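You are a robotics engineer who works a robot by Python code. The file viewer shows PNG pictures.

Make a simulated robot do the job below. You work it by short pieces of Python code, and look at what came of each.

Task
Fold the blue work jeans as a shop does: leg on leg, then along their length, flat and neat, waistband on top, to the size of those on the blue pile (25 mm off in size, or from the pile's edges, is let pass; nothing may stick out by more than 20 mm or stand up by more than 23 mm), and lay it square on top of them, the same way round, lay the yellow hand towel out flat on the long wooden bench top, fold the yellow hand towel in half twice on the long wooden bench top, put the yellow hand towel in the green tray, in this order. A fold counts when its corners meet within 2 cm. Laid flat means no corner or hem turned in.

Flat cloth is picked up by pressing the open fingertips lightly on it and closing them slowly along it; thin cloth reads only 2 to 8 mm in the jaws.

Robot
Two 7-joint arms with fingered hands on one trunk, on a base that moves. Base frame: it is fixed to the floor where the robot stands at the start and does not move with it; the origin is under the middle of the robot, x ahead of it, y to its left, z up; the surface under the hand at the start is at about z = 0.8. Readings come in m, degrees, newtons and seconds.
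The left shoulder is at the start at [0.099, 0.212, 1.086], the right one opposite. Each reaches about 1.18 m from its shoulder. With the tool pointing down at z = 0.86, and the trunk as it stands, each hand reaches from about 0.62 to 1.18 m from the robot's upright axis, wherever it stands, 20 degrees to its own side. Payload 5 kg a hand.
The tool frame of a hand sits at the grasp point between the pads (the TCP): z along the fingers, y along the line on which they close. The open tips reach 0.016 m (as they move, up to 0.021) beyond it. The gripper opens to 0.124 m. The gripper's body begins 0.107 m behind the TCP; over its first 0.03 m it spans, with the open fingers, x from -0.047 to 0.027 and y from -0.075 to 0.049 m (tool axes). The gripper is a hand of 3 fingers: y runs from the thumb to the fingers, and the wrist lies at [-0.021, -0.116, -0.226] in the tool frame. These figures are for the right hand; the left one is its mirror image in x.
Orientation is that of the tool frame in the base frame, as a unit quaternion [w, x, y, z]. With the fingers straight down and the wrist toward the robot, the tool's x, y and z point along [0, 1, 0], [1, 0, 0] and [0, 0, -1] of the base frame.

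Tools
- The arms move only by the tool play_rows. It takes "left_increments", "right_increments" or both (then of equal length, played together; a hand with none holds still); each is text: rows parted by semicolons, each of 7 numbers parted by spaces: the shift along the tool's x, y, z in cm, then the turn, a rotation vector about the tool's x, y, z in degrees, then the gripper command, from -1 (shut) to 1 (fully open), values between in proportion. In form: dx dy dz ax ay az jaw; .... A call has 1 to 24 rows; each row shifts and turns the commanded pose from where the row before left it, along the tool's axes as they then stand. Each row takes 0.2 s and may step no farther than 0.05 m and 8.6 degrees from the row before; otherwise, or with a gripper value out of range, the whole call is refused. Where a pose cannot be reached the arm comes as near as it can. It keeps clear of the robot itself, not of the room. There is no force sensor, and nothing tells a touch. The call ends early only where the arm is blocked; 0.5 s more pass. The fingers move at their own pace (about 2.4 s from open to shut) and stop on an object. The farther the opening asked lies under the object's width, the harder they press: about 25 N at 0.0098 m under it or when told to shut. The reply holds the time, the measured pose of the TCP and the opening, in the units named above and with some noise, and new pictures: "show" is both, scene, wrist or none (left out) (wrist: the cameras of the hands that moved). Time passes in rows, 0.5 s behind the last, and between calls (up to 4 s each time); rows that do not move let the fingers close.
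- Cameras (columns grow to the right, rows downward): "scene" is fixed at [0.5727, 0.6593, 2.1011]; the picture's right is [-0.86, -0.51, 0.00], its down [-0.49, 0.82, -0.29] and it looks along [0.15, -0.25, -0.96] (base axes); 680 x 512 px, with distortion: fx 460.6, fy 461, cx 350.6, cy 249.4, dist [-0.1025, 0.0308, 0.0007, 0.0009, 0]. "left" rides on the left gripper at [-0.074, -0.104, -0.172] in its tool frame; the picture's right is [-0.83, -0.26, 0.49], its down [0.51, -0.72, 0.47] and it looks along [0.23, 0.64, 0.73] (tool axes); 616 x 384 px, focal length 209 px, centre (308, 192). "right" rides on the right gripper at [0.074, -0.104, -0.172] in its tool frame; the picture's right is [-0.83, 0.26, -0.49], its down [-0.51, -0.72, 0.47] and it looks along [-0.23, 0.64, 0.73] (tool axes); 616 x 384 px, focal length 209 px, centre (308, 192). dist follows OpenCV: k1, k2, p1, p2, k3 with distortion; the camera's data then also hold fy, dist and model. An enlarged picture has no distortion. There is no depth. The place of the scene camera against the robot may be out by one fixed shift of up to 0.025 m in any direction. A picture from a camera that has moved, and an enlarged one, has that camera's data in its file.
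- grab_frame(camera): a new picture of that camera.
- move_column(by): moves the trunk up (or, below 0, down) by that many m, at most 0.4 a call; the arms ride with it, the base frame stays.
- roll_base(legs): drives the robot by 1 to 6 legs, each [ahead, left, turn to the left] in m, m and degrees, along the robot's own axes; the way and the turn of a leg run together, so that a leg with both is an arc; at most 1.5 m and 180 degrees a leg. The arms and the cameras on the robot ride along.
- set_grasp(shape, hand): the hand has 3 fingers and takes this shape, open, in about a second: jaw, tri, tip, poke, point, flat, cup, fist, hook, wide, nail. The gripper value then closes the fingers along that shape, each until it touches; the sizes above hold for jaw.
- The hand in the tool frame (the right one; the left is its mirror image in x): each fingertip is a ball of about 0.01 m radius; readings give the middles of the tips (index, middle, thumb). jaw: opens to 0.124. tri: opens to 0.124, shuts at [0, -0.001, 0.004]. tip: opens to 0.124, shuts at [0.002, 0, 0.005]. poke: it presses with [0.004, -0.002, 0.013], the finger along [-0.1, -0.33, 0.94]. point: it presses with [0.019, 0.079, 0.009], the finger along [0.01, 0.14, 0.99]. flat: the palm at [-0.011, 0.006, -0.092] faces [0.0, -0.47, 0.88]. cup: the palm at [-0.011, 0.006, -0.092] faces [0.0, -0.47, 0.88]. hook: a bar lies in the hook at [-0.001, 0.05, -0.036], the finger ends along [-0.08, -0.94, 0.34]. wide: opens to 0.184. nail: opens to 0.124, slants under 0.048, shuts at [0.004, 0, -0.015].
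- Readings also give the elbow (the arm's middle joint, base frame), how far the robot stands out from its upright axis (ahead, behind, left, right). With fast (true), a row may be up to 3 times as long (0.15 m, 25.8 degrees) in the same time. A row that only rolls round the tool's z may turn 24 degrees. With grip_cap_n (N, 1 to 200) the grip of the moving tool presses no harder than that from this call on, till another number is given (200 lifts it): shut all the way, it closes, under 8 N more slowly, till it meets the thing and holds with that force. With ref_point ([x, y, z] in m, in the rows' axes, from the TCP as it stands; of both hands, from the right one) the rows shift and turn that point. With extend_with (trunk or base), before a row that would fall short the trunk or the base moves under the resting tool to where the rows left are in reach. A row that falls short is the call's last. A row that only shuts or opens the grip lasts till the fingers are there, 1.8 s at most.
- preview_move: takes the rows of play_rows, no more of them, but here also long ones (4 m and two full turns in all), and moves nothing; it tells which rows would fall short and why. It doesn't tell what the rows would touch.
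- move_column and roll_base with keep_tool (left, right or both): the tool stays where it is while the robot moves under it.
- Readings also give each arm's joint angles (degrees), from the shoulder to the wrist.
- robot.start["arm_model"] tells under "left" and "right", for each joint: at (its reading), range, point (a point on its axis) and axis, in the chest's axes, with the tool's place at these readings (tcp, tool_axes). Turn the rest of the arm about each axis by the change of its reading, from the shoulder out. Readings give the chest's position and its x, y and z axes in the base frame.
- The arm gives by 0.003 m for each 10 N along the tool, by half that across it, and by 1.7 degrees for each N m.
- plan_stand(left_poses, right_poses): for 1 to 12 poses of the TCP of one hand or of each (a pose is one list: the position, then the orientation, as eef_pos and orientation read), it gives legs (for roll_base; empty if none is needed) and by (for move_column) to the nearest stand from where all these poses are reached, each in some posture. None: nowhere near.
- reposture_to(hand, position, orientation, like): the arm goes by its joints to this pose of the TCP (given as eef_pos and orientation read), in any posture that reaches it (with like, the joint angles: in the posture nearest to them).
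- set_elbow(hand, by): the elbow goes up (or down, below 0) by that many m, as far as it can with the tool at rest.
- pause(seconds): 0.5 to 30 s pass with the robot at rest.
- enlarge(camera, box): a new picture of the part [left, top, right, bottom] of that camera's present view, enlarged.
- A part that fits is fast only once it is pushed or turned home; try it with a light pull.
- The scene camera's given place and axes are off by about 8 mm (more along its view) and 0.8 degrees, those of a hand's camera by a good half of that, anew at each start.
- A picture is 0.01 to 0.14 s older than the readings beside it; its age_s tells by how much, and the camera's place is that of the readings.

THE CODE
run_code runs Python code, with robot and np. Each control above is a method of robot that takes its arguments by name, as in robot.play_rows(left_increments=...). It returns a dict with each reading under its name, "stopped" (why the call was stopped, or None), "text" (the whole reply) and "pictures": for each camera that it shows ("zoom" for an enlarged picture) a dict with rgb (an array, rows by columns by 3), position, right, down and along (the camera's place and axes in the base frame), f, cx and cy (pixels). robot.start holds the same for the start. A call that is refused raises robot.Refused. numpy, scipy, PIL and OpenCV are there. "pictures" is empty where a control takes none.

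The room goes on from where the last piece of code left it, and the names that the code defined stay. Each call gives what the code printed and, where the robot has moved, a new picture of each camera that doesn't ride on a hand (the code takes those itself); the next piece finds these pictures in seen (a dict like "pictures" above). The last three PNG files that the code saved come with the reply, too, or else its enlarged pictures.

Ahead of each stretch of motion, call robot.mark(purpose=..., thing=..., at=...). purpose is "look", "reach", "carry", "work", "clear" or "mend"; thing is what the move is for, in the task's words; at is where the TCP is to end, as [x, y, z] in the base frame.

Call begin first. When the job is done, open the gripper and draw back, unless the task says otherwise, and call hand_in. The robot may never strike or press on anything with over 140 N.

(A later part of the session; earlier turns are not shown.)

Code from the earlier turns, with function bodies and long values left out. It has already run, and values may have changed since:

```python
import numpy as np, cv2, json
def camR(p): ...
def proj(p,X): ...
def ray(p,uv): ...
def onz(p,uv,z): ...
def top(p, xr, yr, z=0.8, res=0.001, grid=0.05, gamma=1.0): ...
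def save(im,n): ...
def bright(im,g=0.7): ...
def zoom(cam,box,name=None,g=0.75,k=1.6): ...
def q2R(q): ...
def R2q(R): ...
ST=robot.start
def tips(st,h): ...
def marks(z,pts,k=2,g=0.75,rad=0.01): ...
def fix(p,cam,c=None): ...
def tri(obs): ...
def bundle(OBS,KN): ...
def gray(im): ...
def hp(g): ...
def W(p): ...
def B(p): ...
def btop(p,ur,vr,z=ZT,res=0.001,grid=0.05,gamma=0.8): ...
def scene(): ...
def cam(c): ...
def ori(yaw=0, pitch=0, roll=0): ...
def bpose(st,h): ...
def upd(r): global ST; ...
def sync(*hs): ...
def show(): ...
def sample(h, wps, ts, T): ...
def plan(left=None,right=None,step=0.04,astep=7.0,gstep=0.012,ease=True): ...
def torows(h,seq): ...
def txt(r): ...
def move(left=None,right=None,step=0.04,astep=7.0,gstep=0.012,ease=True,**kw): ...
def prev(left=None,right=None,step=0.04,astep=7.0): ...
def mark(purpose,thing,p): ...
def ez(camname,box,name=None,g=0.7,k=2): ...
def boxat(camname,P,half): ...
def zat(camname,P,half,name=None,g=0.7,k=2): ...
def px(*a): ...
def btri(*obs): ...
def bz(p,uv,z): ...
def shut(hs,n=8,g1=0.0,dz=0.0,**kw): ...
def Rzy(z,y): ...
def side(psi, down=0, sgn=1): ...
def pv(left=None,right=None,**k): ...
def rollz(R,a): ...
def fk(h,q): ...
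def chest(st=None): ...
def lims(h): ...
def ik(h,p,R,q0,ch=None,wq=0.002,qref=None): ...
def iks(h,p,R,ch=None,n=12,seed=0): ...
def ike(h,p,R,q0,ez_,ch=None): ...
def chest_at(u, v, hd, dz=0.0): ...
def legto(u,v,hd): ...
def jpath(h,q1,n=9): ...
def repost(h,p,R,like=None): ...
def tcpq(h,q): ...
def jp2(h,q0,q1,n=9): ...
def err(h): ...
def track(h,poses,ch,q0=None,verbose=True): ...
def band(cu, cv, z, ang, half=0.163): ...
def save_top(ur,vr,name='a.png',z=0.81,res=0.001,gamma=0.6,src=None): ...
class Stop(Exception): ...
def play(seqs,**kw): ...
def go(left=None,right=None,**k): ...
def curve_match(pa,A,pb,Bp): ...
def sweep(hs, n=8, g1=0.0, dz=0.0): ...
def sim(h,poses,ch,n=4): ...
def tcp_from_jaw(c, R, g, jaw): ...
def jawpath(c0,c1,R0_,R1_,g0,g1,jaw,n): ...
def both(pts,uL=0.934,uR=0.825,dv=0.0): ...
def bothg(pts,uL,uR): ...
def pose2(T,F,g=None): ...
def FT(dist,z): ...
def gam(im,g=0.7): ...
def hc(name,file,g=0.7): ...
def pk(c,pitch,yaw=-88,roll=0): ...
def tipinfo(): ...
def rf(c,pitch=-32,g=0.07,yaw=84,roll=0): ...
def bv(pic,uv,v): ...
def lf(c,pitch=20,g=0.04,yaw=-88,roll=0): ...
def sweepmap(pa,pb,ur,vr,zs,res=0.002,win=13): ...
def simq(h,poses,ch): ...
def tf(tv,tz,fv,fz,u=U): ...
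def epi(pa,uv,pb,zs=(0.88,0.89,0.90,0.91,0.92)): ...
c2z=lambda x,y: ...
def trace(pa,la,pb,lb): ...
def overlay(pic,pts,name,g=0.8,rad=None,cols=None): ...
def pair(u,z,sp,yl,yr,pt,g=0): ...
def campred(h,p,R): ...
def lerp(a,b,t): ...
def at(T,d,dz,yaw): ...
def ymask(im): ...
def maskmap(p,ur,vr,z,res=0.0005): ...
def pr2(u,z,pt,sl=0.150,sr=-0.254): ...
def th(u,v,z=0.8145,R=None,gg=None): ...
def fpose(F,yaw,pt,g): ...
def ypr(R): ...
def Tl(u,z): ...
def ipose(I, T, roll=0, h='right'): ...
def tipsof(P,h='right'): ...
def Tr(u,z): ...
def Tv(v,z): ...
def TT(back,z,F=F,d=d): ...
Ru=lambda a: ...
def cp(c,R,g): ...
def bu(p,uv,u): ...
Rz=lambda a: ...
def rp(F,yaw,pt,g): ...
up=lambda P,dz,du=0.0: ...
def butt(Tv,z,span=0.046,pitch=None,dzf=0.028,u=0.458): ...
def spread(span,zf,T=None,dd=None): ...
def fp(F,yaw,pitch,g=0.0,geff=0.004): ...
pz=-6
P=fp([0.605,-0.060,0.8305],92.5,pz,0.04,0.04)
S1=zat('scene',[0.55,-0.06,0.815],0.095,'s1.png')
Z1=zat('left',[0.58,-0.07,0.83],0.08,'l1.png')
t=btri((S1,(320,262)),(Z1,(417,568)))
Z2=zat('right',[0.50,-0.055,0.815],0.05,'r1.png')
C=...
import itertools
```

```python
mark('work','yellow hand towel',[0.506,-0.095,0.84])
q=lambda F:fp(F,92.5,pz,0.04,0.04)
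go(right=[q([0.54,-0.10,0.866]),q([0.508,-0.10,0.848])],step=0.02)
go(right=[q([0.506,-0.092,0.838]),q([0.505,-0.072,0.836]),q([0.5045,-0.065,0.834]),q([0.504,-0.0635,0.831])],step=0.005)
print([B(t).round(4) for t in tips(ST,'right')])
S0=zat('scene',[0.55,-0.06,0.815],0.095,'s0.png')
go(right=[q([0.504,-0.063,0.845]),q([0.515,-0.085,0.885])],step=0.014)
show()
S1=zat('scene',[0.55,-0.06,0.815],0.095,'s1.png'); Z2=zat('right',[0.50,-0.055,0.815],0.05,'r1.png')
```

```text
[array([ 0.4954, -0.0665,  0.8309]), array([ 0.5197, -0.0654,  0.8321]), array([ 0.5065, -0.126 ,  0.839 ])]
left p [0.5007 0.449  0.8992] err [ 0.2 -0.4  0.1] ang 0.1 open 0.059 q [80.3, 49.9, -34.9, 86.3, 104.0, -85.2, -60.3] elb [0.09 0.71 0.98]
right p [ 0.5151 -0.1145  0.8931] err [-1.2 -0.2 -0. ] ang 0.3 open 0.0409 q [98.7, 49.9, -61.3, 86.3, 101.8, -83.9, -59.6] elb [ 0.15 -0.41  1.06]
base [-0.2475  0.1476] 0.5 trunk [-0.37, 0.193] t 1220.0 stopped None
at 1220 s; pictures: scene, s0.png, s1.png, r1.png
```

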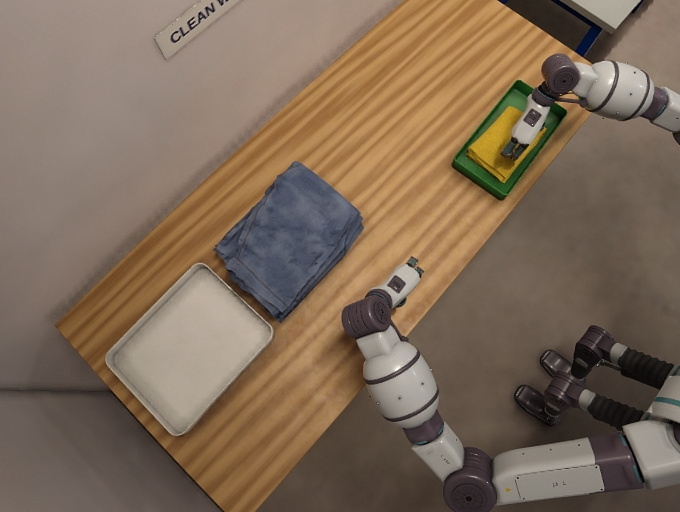

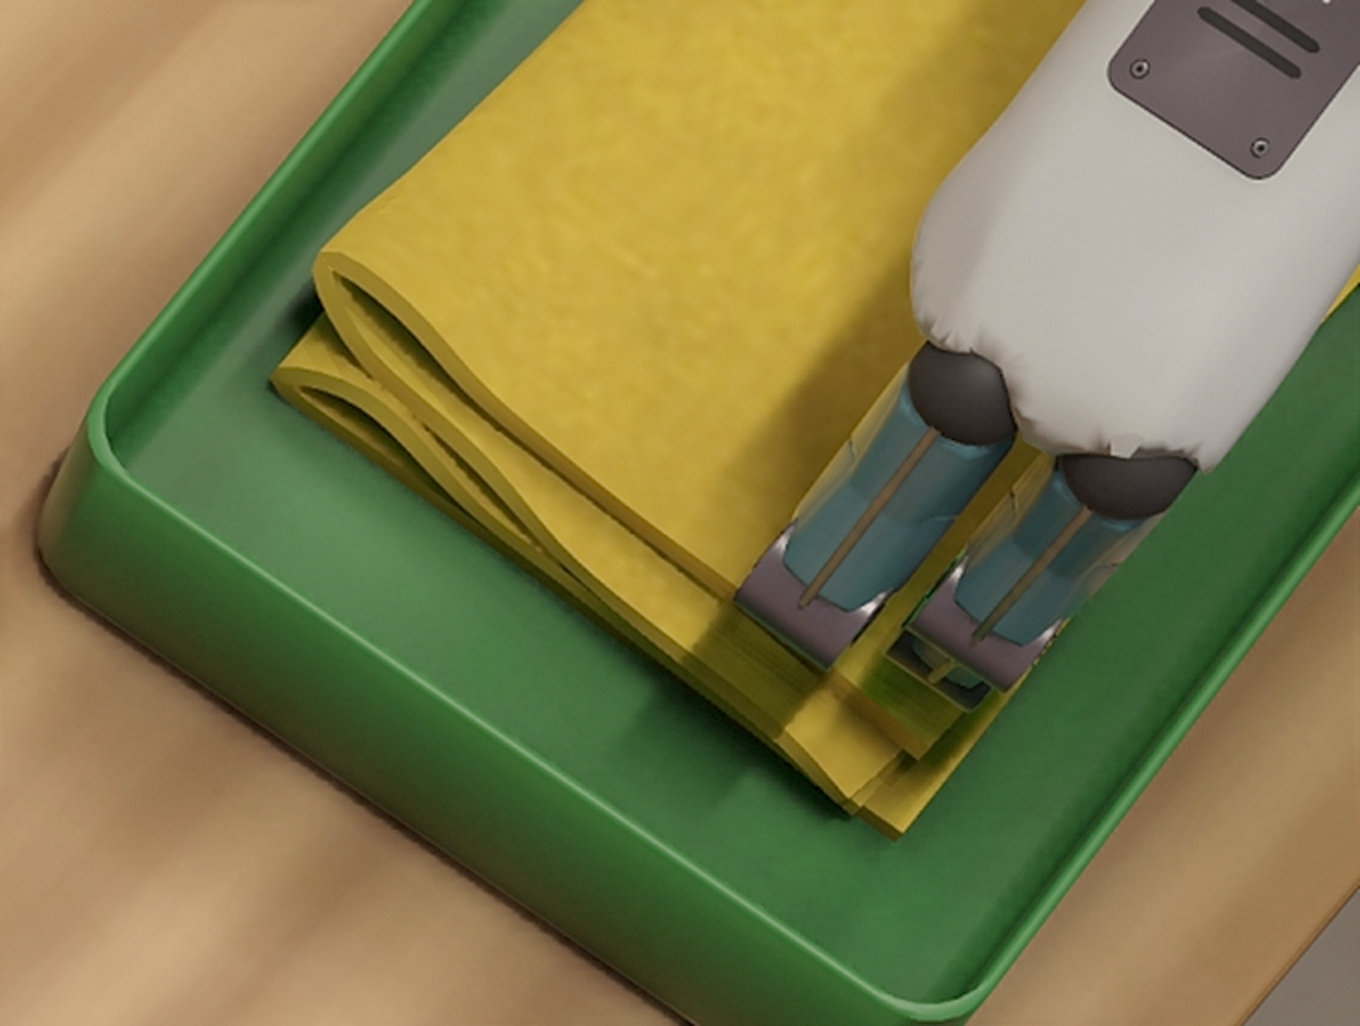

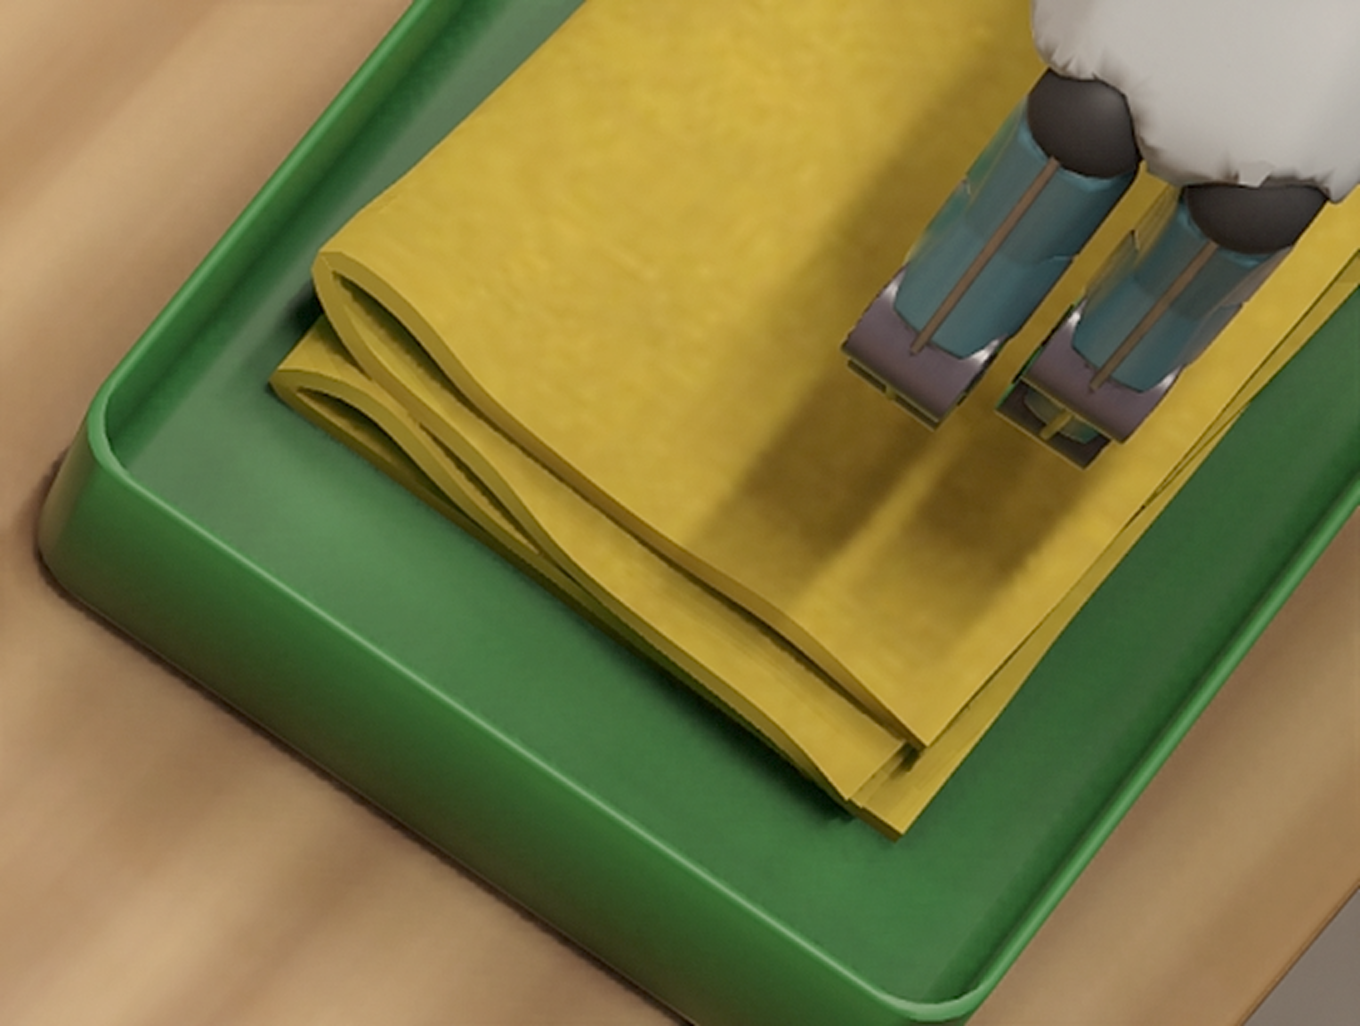

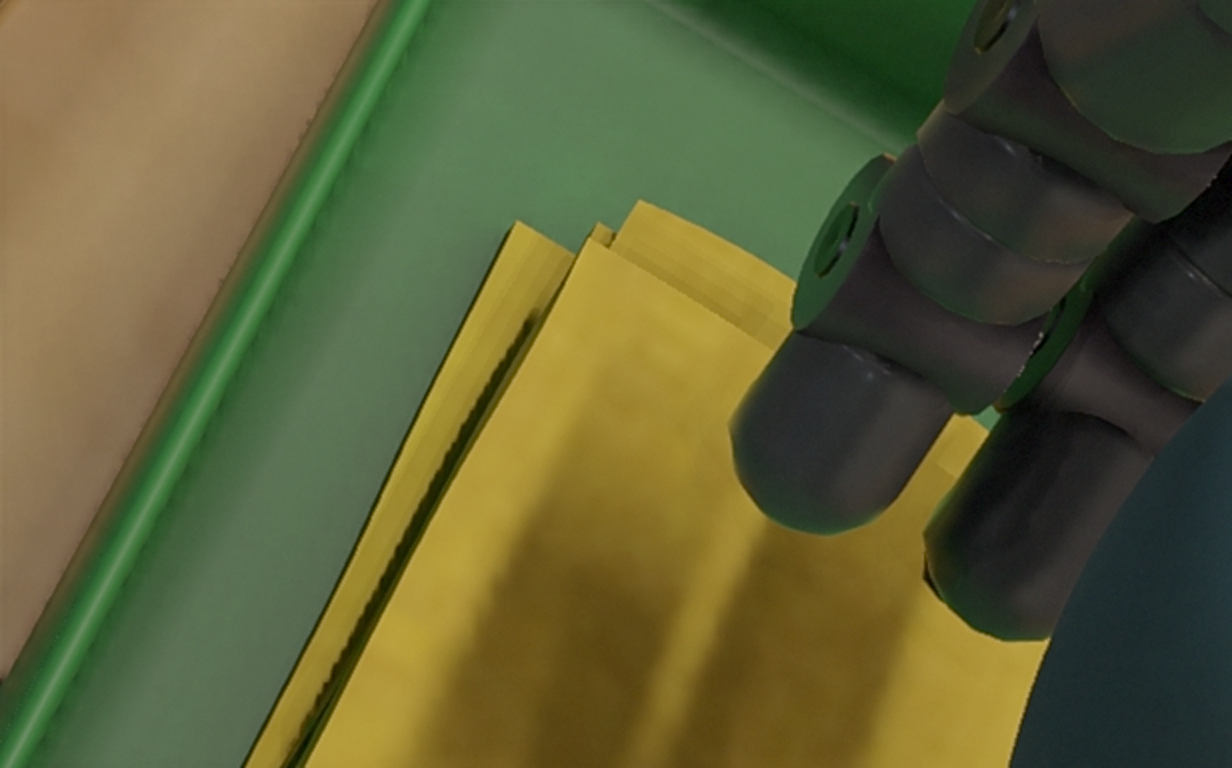

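```python
C={'L1':btri((S1,(903,832)),(Z2,(518,220))),'L2':btri((S1,(860,805)),(Z2,(598,222))),'L3':btri((S1,(849,796)),(Z2,(640,199))),'L4':btri((S1,(928,744)),(Z2,(588,237)))}
for k,v in C.items(): print(k,v[0].round(4),v[1])
for a,b in itertools.combinations(C,2):
    dd=C[a][0]-C[b][0]; print(a,b,(dd*1000).round(1),'plan %.1f 3d %.1f'%(np.linalg.norm(dd[:2])*1000,np.linalg.norm(dd)*1000))
wr=[([0.50,-0.13,0.93],ori(88,0),0.07),([0.42,-0.16,1.0],ori(70,10),0.12)]
wl=[([0.48,0.46,0.94],ori(-80,10),0.085),([0.40,0.48,1.0],ori(-66,12),0.12)]
print(pv(left=wl,right=wr))
```

```text
L1 [ 0.4792 -0.0389  0.8109] [array([4., 3.]), array([6., 4.])]
L2 [ 0.4883 -0.0352  0.8154] [array([4., 4.]), array([7., 5.])]
L3 [ 0.4908 -0.0321  0.8208] [array([4., 4.]), array([7., 5.])]
L4 [ 0.4857 -0.0462  0.8284] [array([4., 4.]), array([7., 5.])]
L1 L2 [-9.1 -3.7 -4.5] plan 9.8 3d 10.8
L1 L3 [-11.6  -6.8  -9.9] plan 13.5 3d 16.7
L1 L4 [ -6.5   7.3 -17.5] plan 9.8 3d 20.0
L2 L3 [-2.5 -3.1 -5.4] plan 4.0 3d 6.7
L2 L4 [  2.6  11.  -13. ] plan 11.3 3d 17.2
L3 L4 [ 5.1 14.1 -7.6] plan 15.0 3d 16.9
8 rows: every row is in reach
at 1220 s; pictures: scene
```

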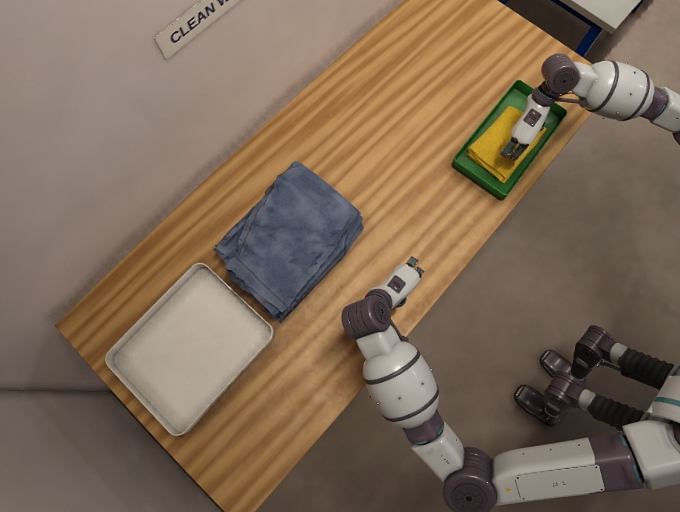

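```python
go(right=[q([0.5115,-0.094,0.85]),q([0.5105,-0.089,0.840])],step=0.016)
go(right=[q([0.5095,-0.084,0.837]),q([0.505,-0.066,0.8355]),q([0.503,-0.058,0.834]),q([0.502,-0.0555,0.832])],step=0.005)
print([B(t).round(4) for t in tips(ST,'right')])
mark('clear','yellow hand towel',[0.42,-0.16,1.0])
go(right=[q([0.502,-0.055,0.845]),q([0.512,-0.085,0.89])],step=0.016)
show()
S1=zat('scene',[0.55,-0.06,0.815],0.095,'s1.png'); Z2=zat('right',[0.50,-0.05,0.815],0.05,'r1.png')
```

```text
[array([ 0.4928, -0.0556,  0.8332]), array([ 0.517 , -0.0552,  0.8333]), array([ 0.504 , -0.1168,  0.8415])]
left p [0.5007 0.449  0.8993] err [ 0.2 -0.4  0.2] ang 0.1 open 0.059 q [80.4, 49.9, -34.8, 86.3, 104.0, -85.2, -60.2] elb [0.09 0.71 0.98]
right p [ 0.5137 -0.1139  0.8981] err [ 0.5  0.4 -0. ] ang 0.4 open 0.04 q [99.1, 50.2, -61.3, 87.0, 102.2, -84.0, -59.1] elb [ 0.15 -0.41  1.07]
base [-0.2475  0.1476] 0.5 trunk [-0.37, 0.193] t 1225.0 stopped None
at 1225 s; pictures: scene, s1.png, r1.png
```

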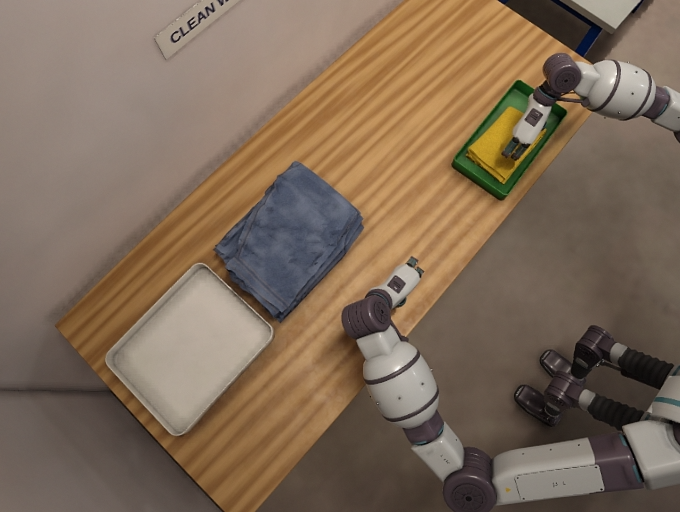

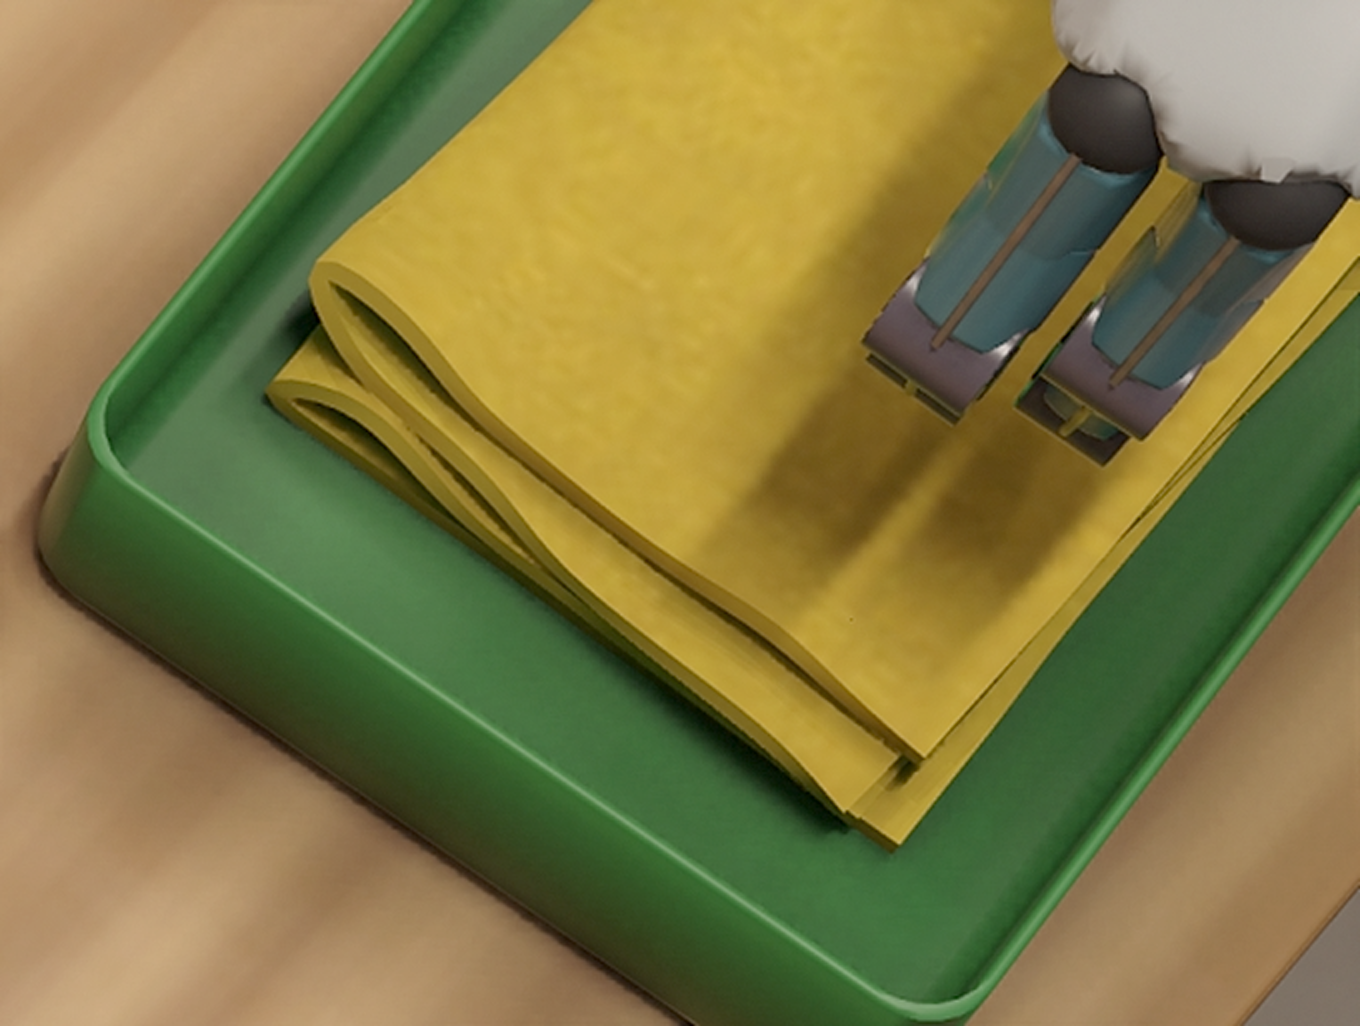

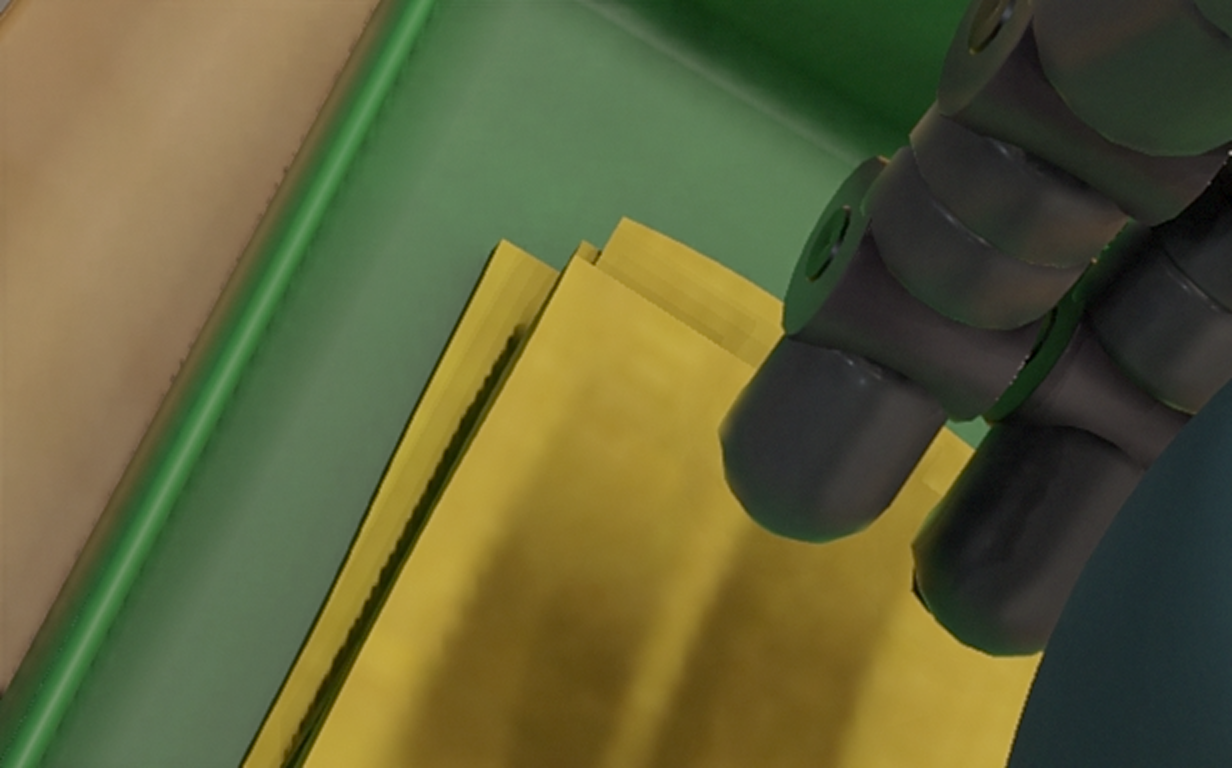

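```python
C={'L1':btri((S1,(898,844)),(Z2,(502,239))),'L2':btri((S1,(855,817)),(Z2,(583,240))),'L3':btri((S1,(844,809)),(Z2,(624,217))),'L4':btri((S1,(925,756)),(Z2,(575,255)))}
for k,v in C.items(): print(k,v[0].round(4),v[1])
for a,b in itertools.combinations(C,2):
    dd=C[a][0]-C[b][0]; print(a,b,(dd*1000).round(1),'plan %.1f 3d %.1f'%(np.linalg.norm(dd[:2])*1000,np.linalg.norm(dd)*1000))
wr=[([0.495,-0.125,0.94],ori(88,0),0.07),([0.40,-0.13,1.0],ori(72,10),0.12)]
wl=[([0.48,0.46,0.94],ori(-80,10),0.085),([0.40,0.48,1.0],ori(-66,12),0.12)]
go(left=wl,right=wr,step=0.03)
show()
S=zat('scene',[0.55,-0.16,0.815],0.22,'s0.png'); J=zat('scene',[0.84,0.54,0.89],0.26,'s1.png'); Rr=hc('right','r0.png')
```

```text
L1 [ 0.4786 -0.0372  0.8093] [array([3., 3.]), array([6., 4.])]
L2 [ 0.4877 -0.0335  0.814 ] [array([4., 4.]), array([7., 5.])]
L3 [ 0.4901 -0.0303  0.8192] [array([3., 3.]), array([6., 4.])]
L4 [ 0.485  -0.0445  0.8274] [array([3., 3.]), array([5., 4.])]
L1 L2 [-9.1 -3.8 -4.7] plan 9.9 3d 10.9
L1 L3 [-11.6  -7.   -9.9] plan 13.5 3d 16.7
L1 L4 [ -6.4   7.2 -18.2] plan 9.7 3d 20.6
L2 L3 [-2.4 -3.2 -5.2] plan 4.0 3d 6.6
L2 L4 [  2.7  11.  -13.5] plan 11.4 3d 17.6
L3 L4 [ 5.1 14.2 -8.2] plan 15.1 3d 17.2
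left p [0.4005 0.4779 1.0009] err [ 0.5 -2.1  0.9] ang 0.4 open 0.1009 q [70.5, 68.9, -24.7, 109.8, 108.1, -70.7, -37.3] elb [-0.03  0.8   1.05]
right p [ 0.3989 -0.1312  1.0006] err [-1.1 -1.2  0.6] ang 0.3 open 0.0825 q [92.4, 72.2, -52.0, 111.6, 113.5, -64.1, -39.1] elb [ 0.   -0.51  1.11]
base [-0.2475  0.1476] 0.5 trunk [-0.37, 0.193] t 1227.0 stopped None
at 1227 s; pictures: scene, s0.png, s1.png, r0.png
```

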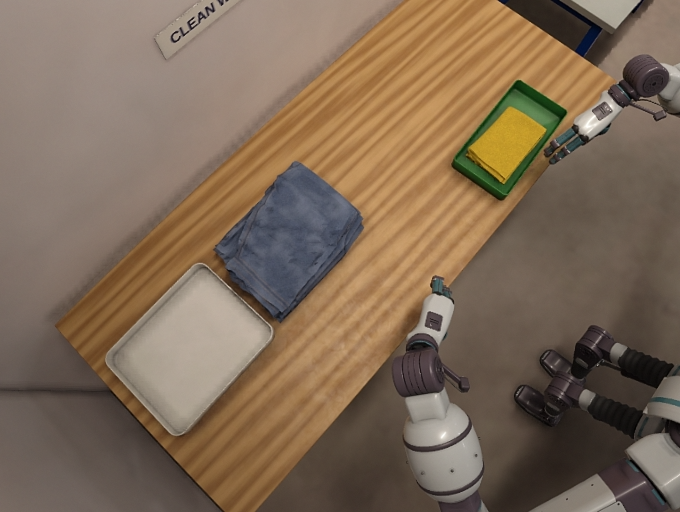

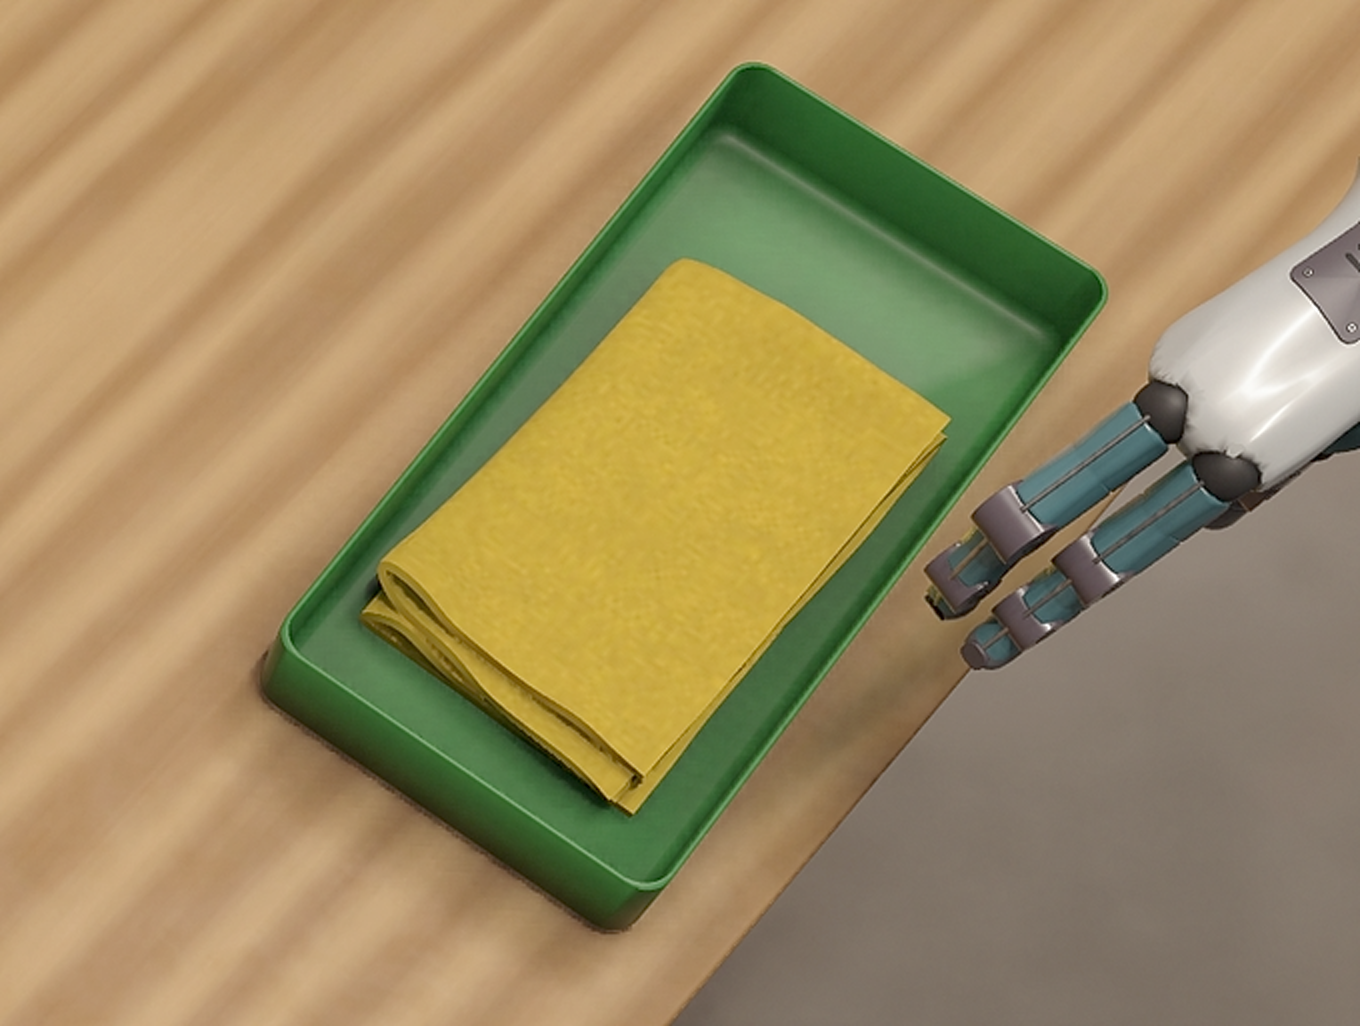

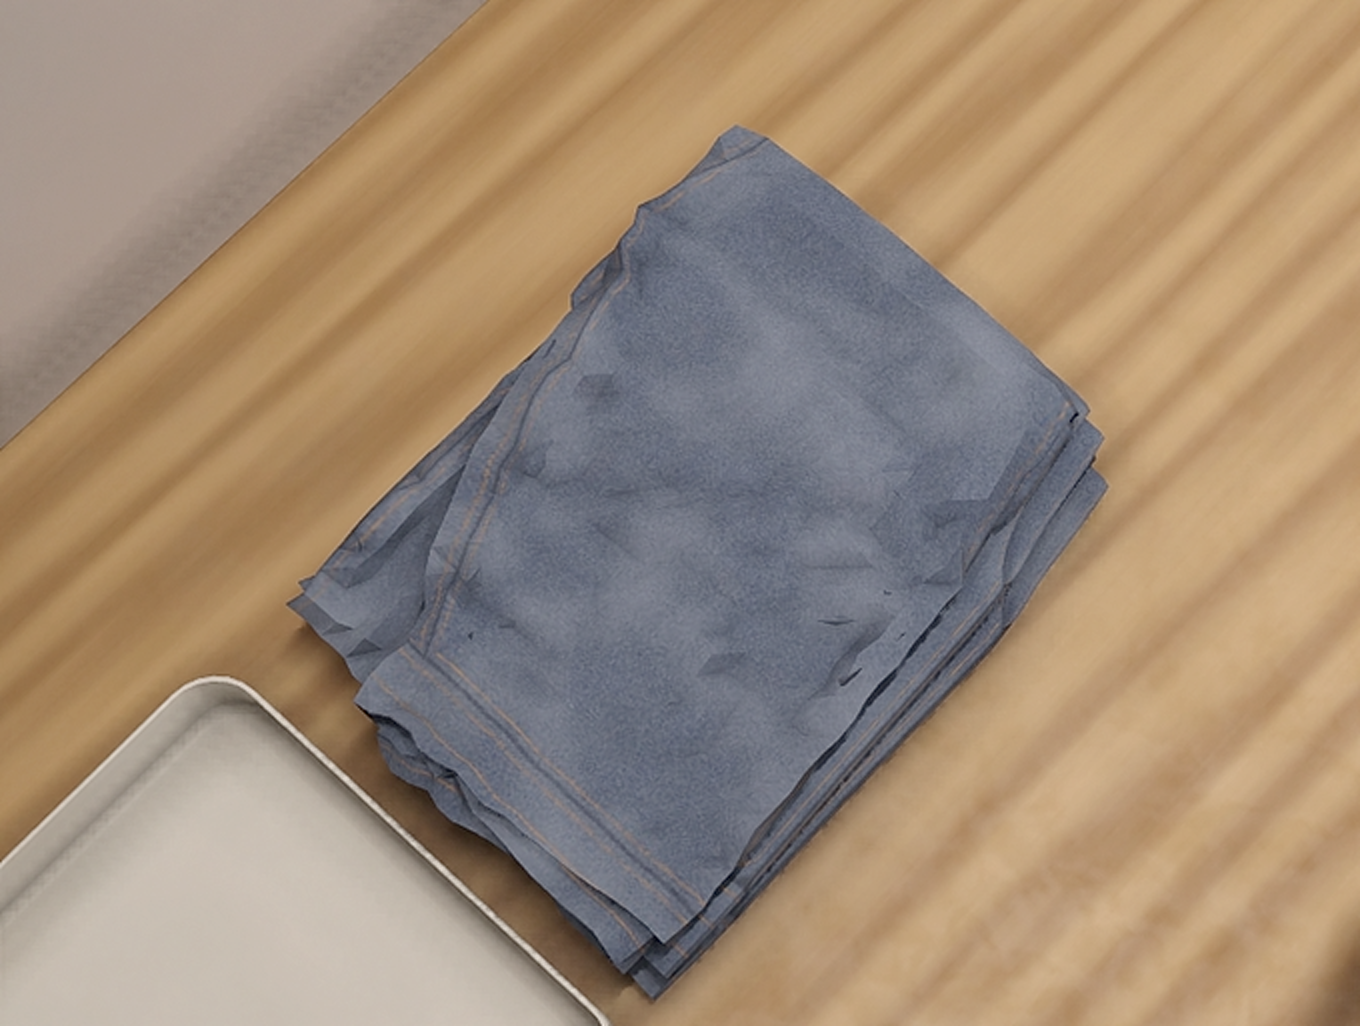

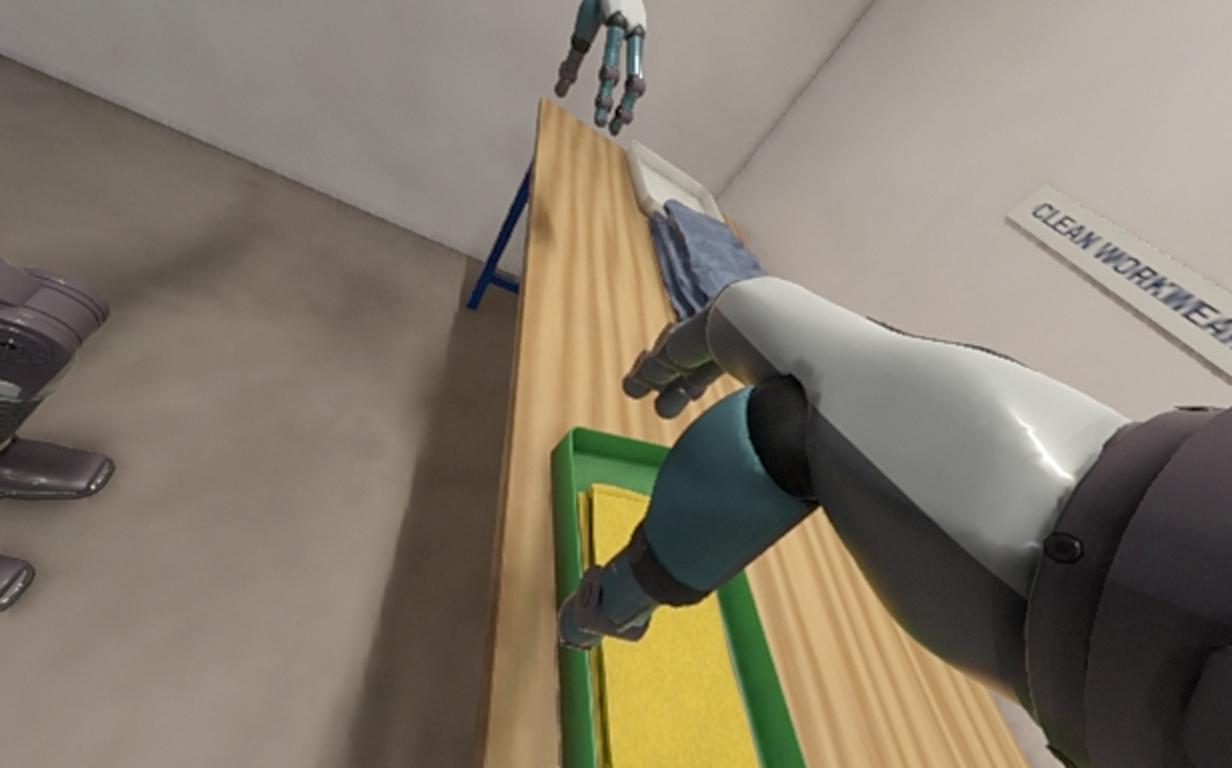

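Request:
hand_in()

```text
Handed in.
```

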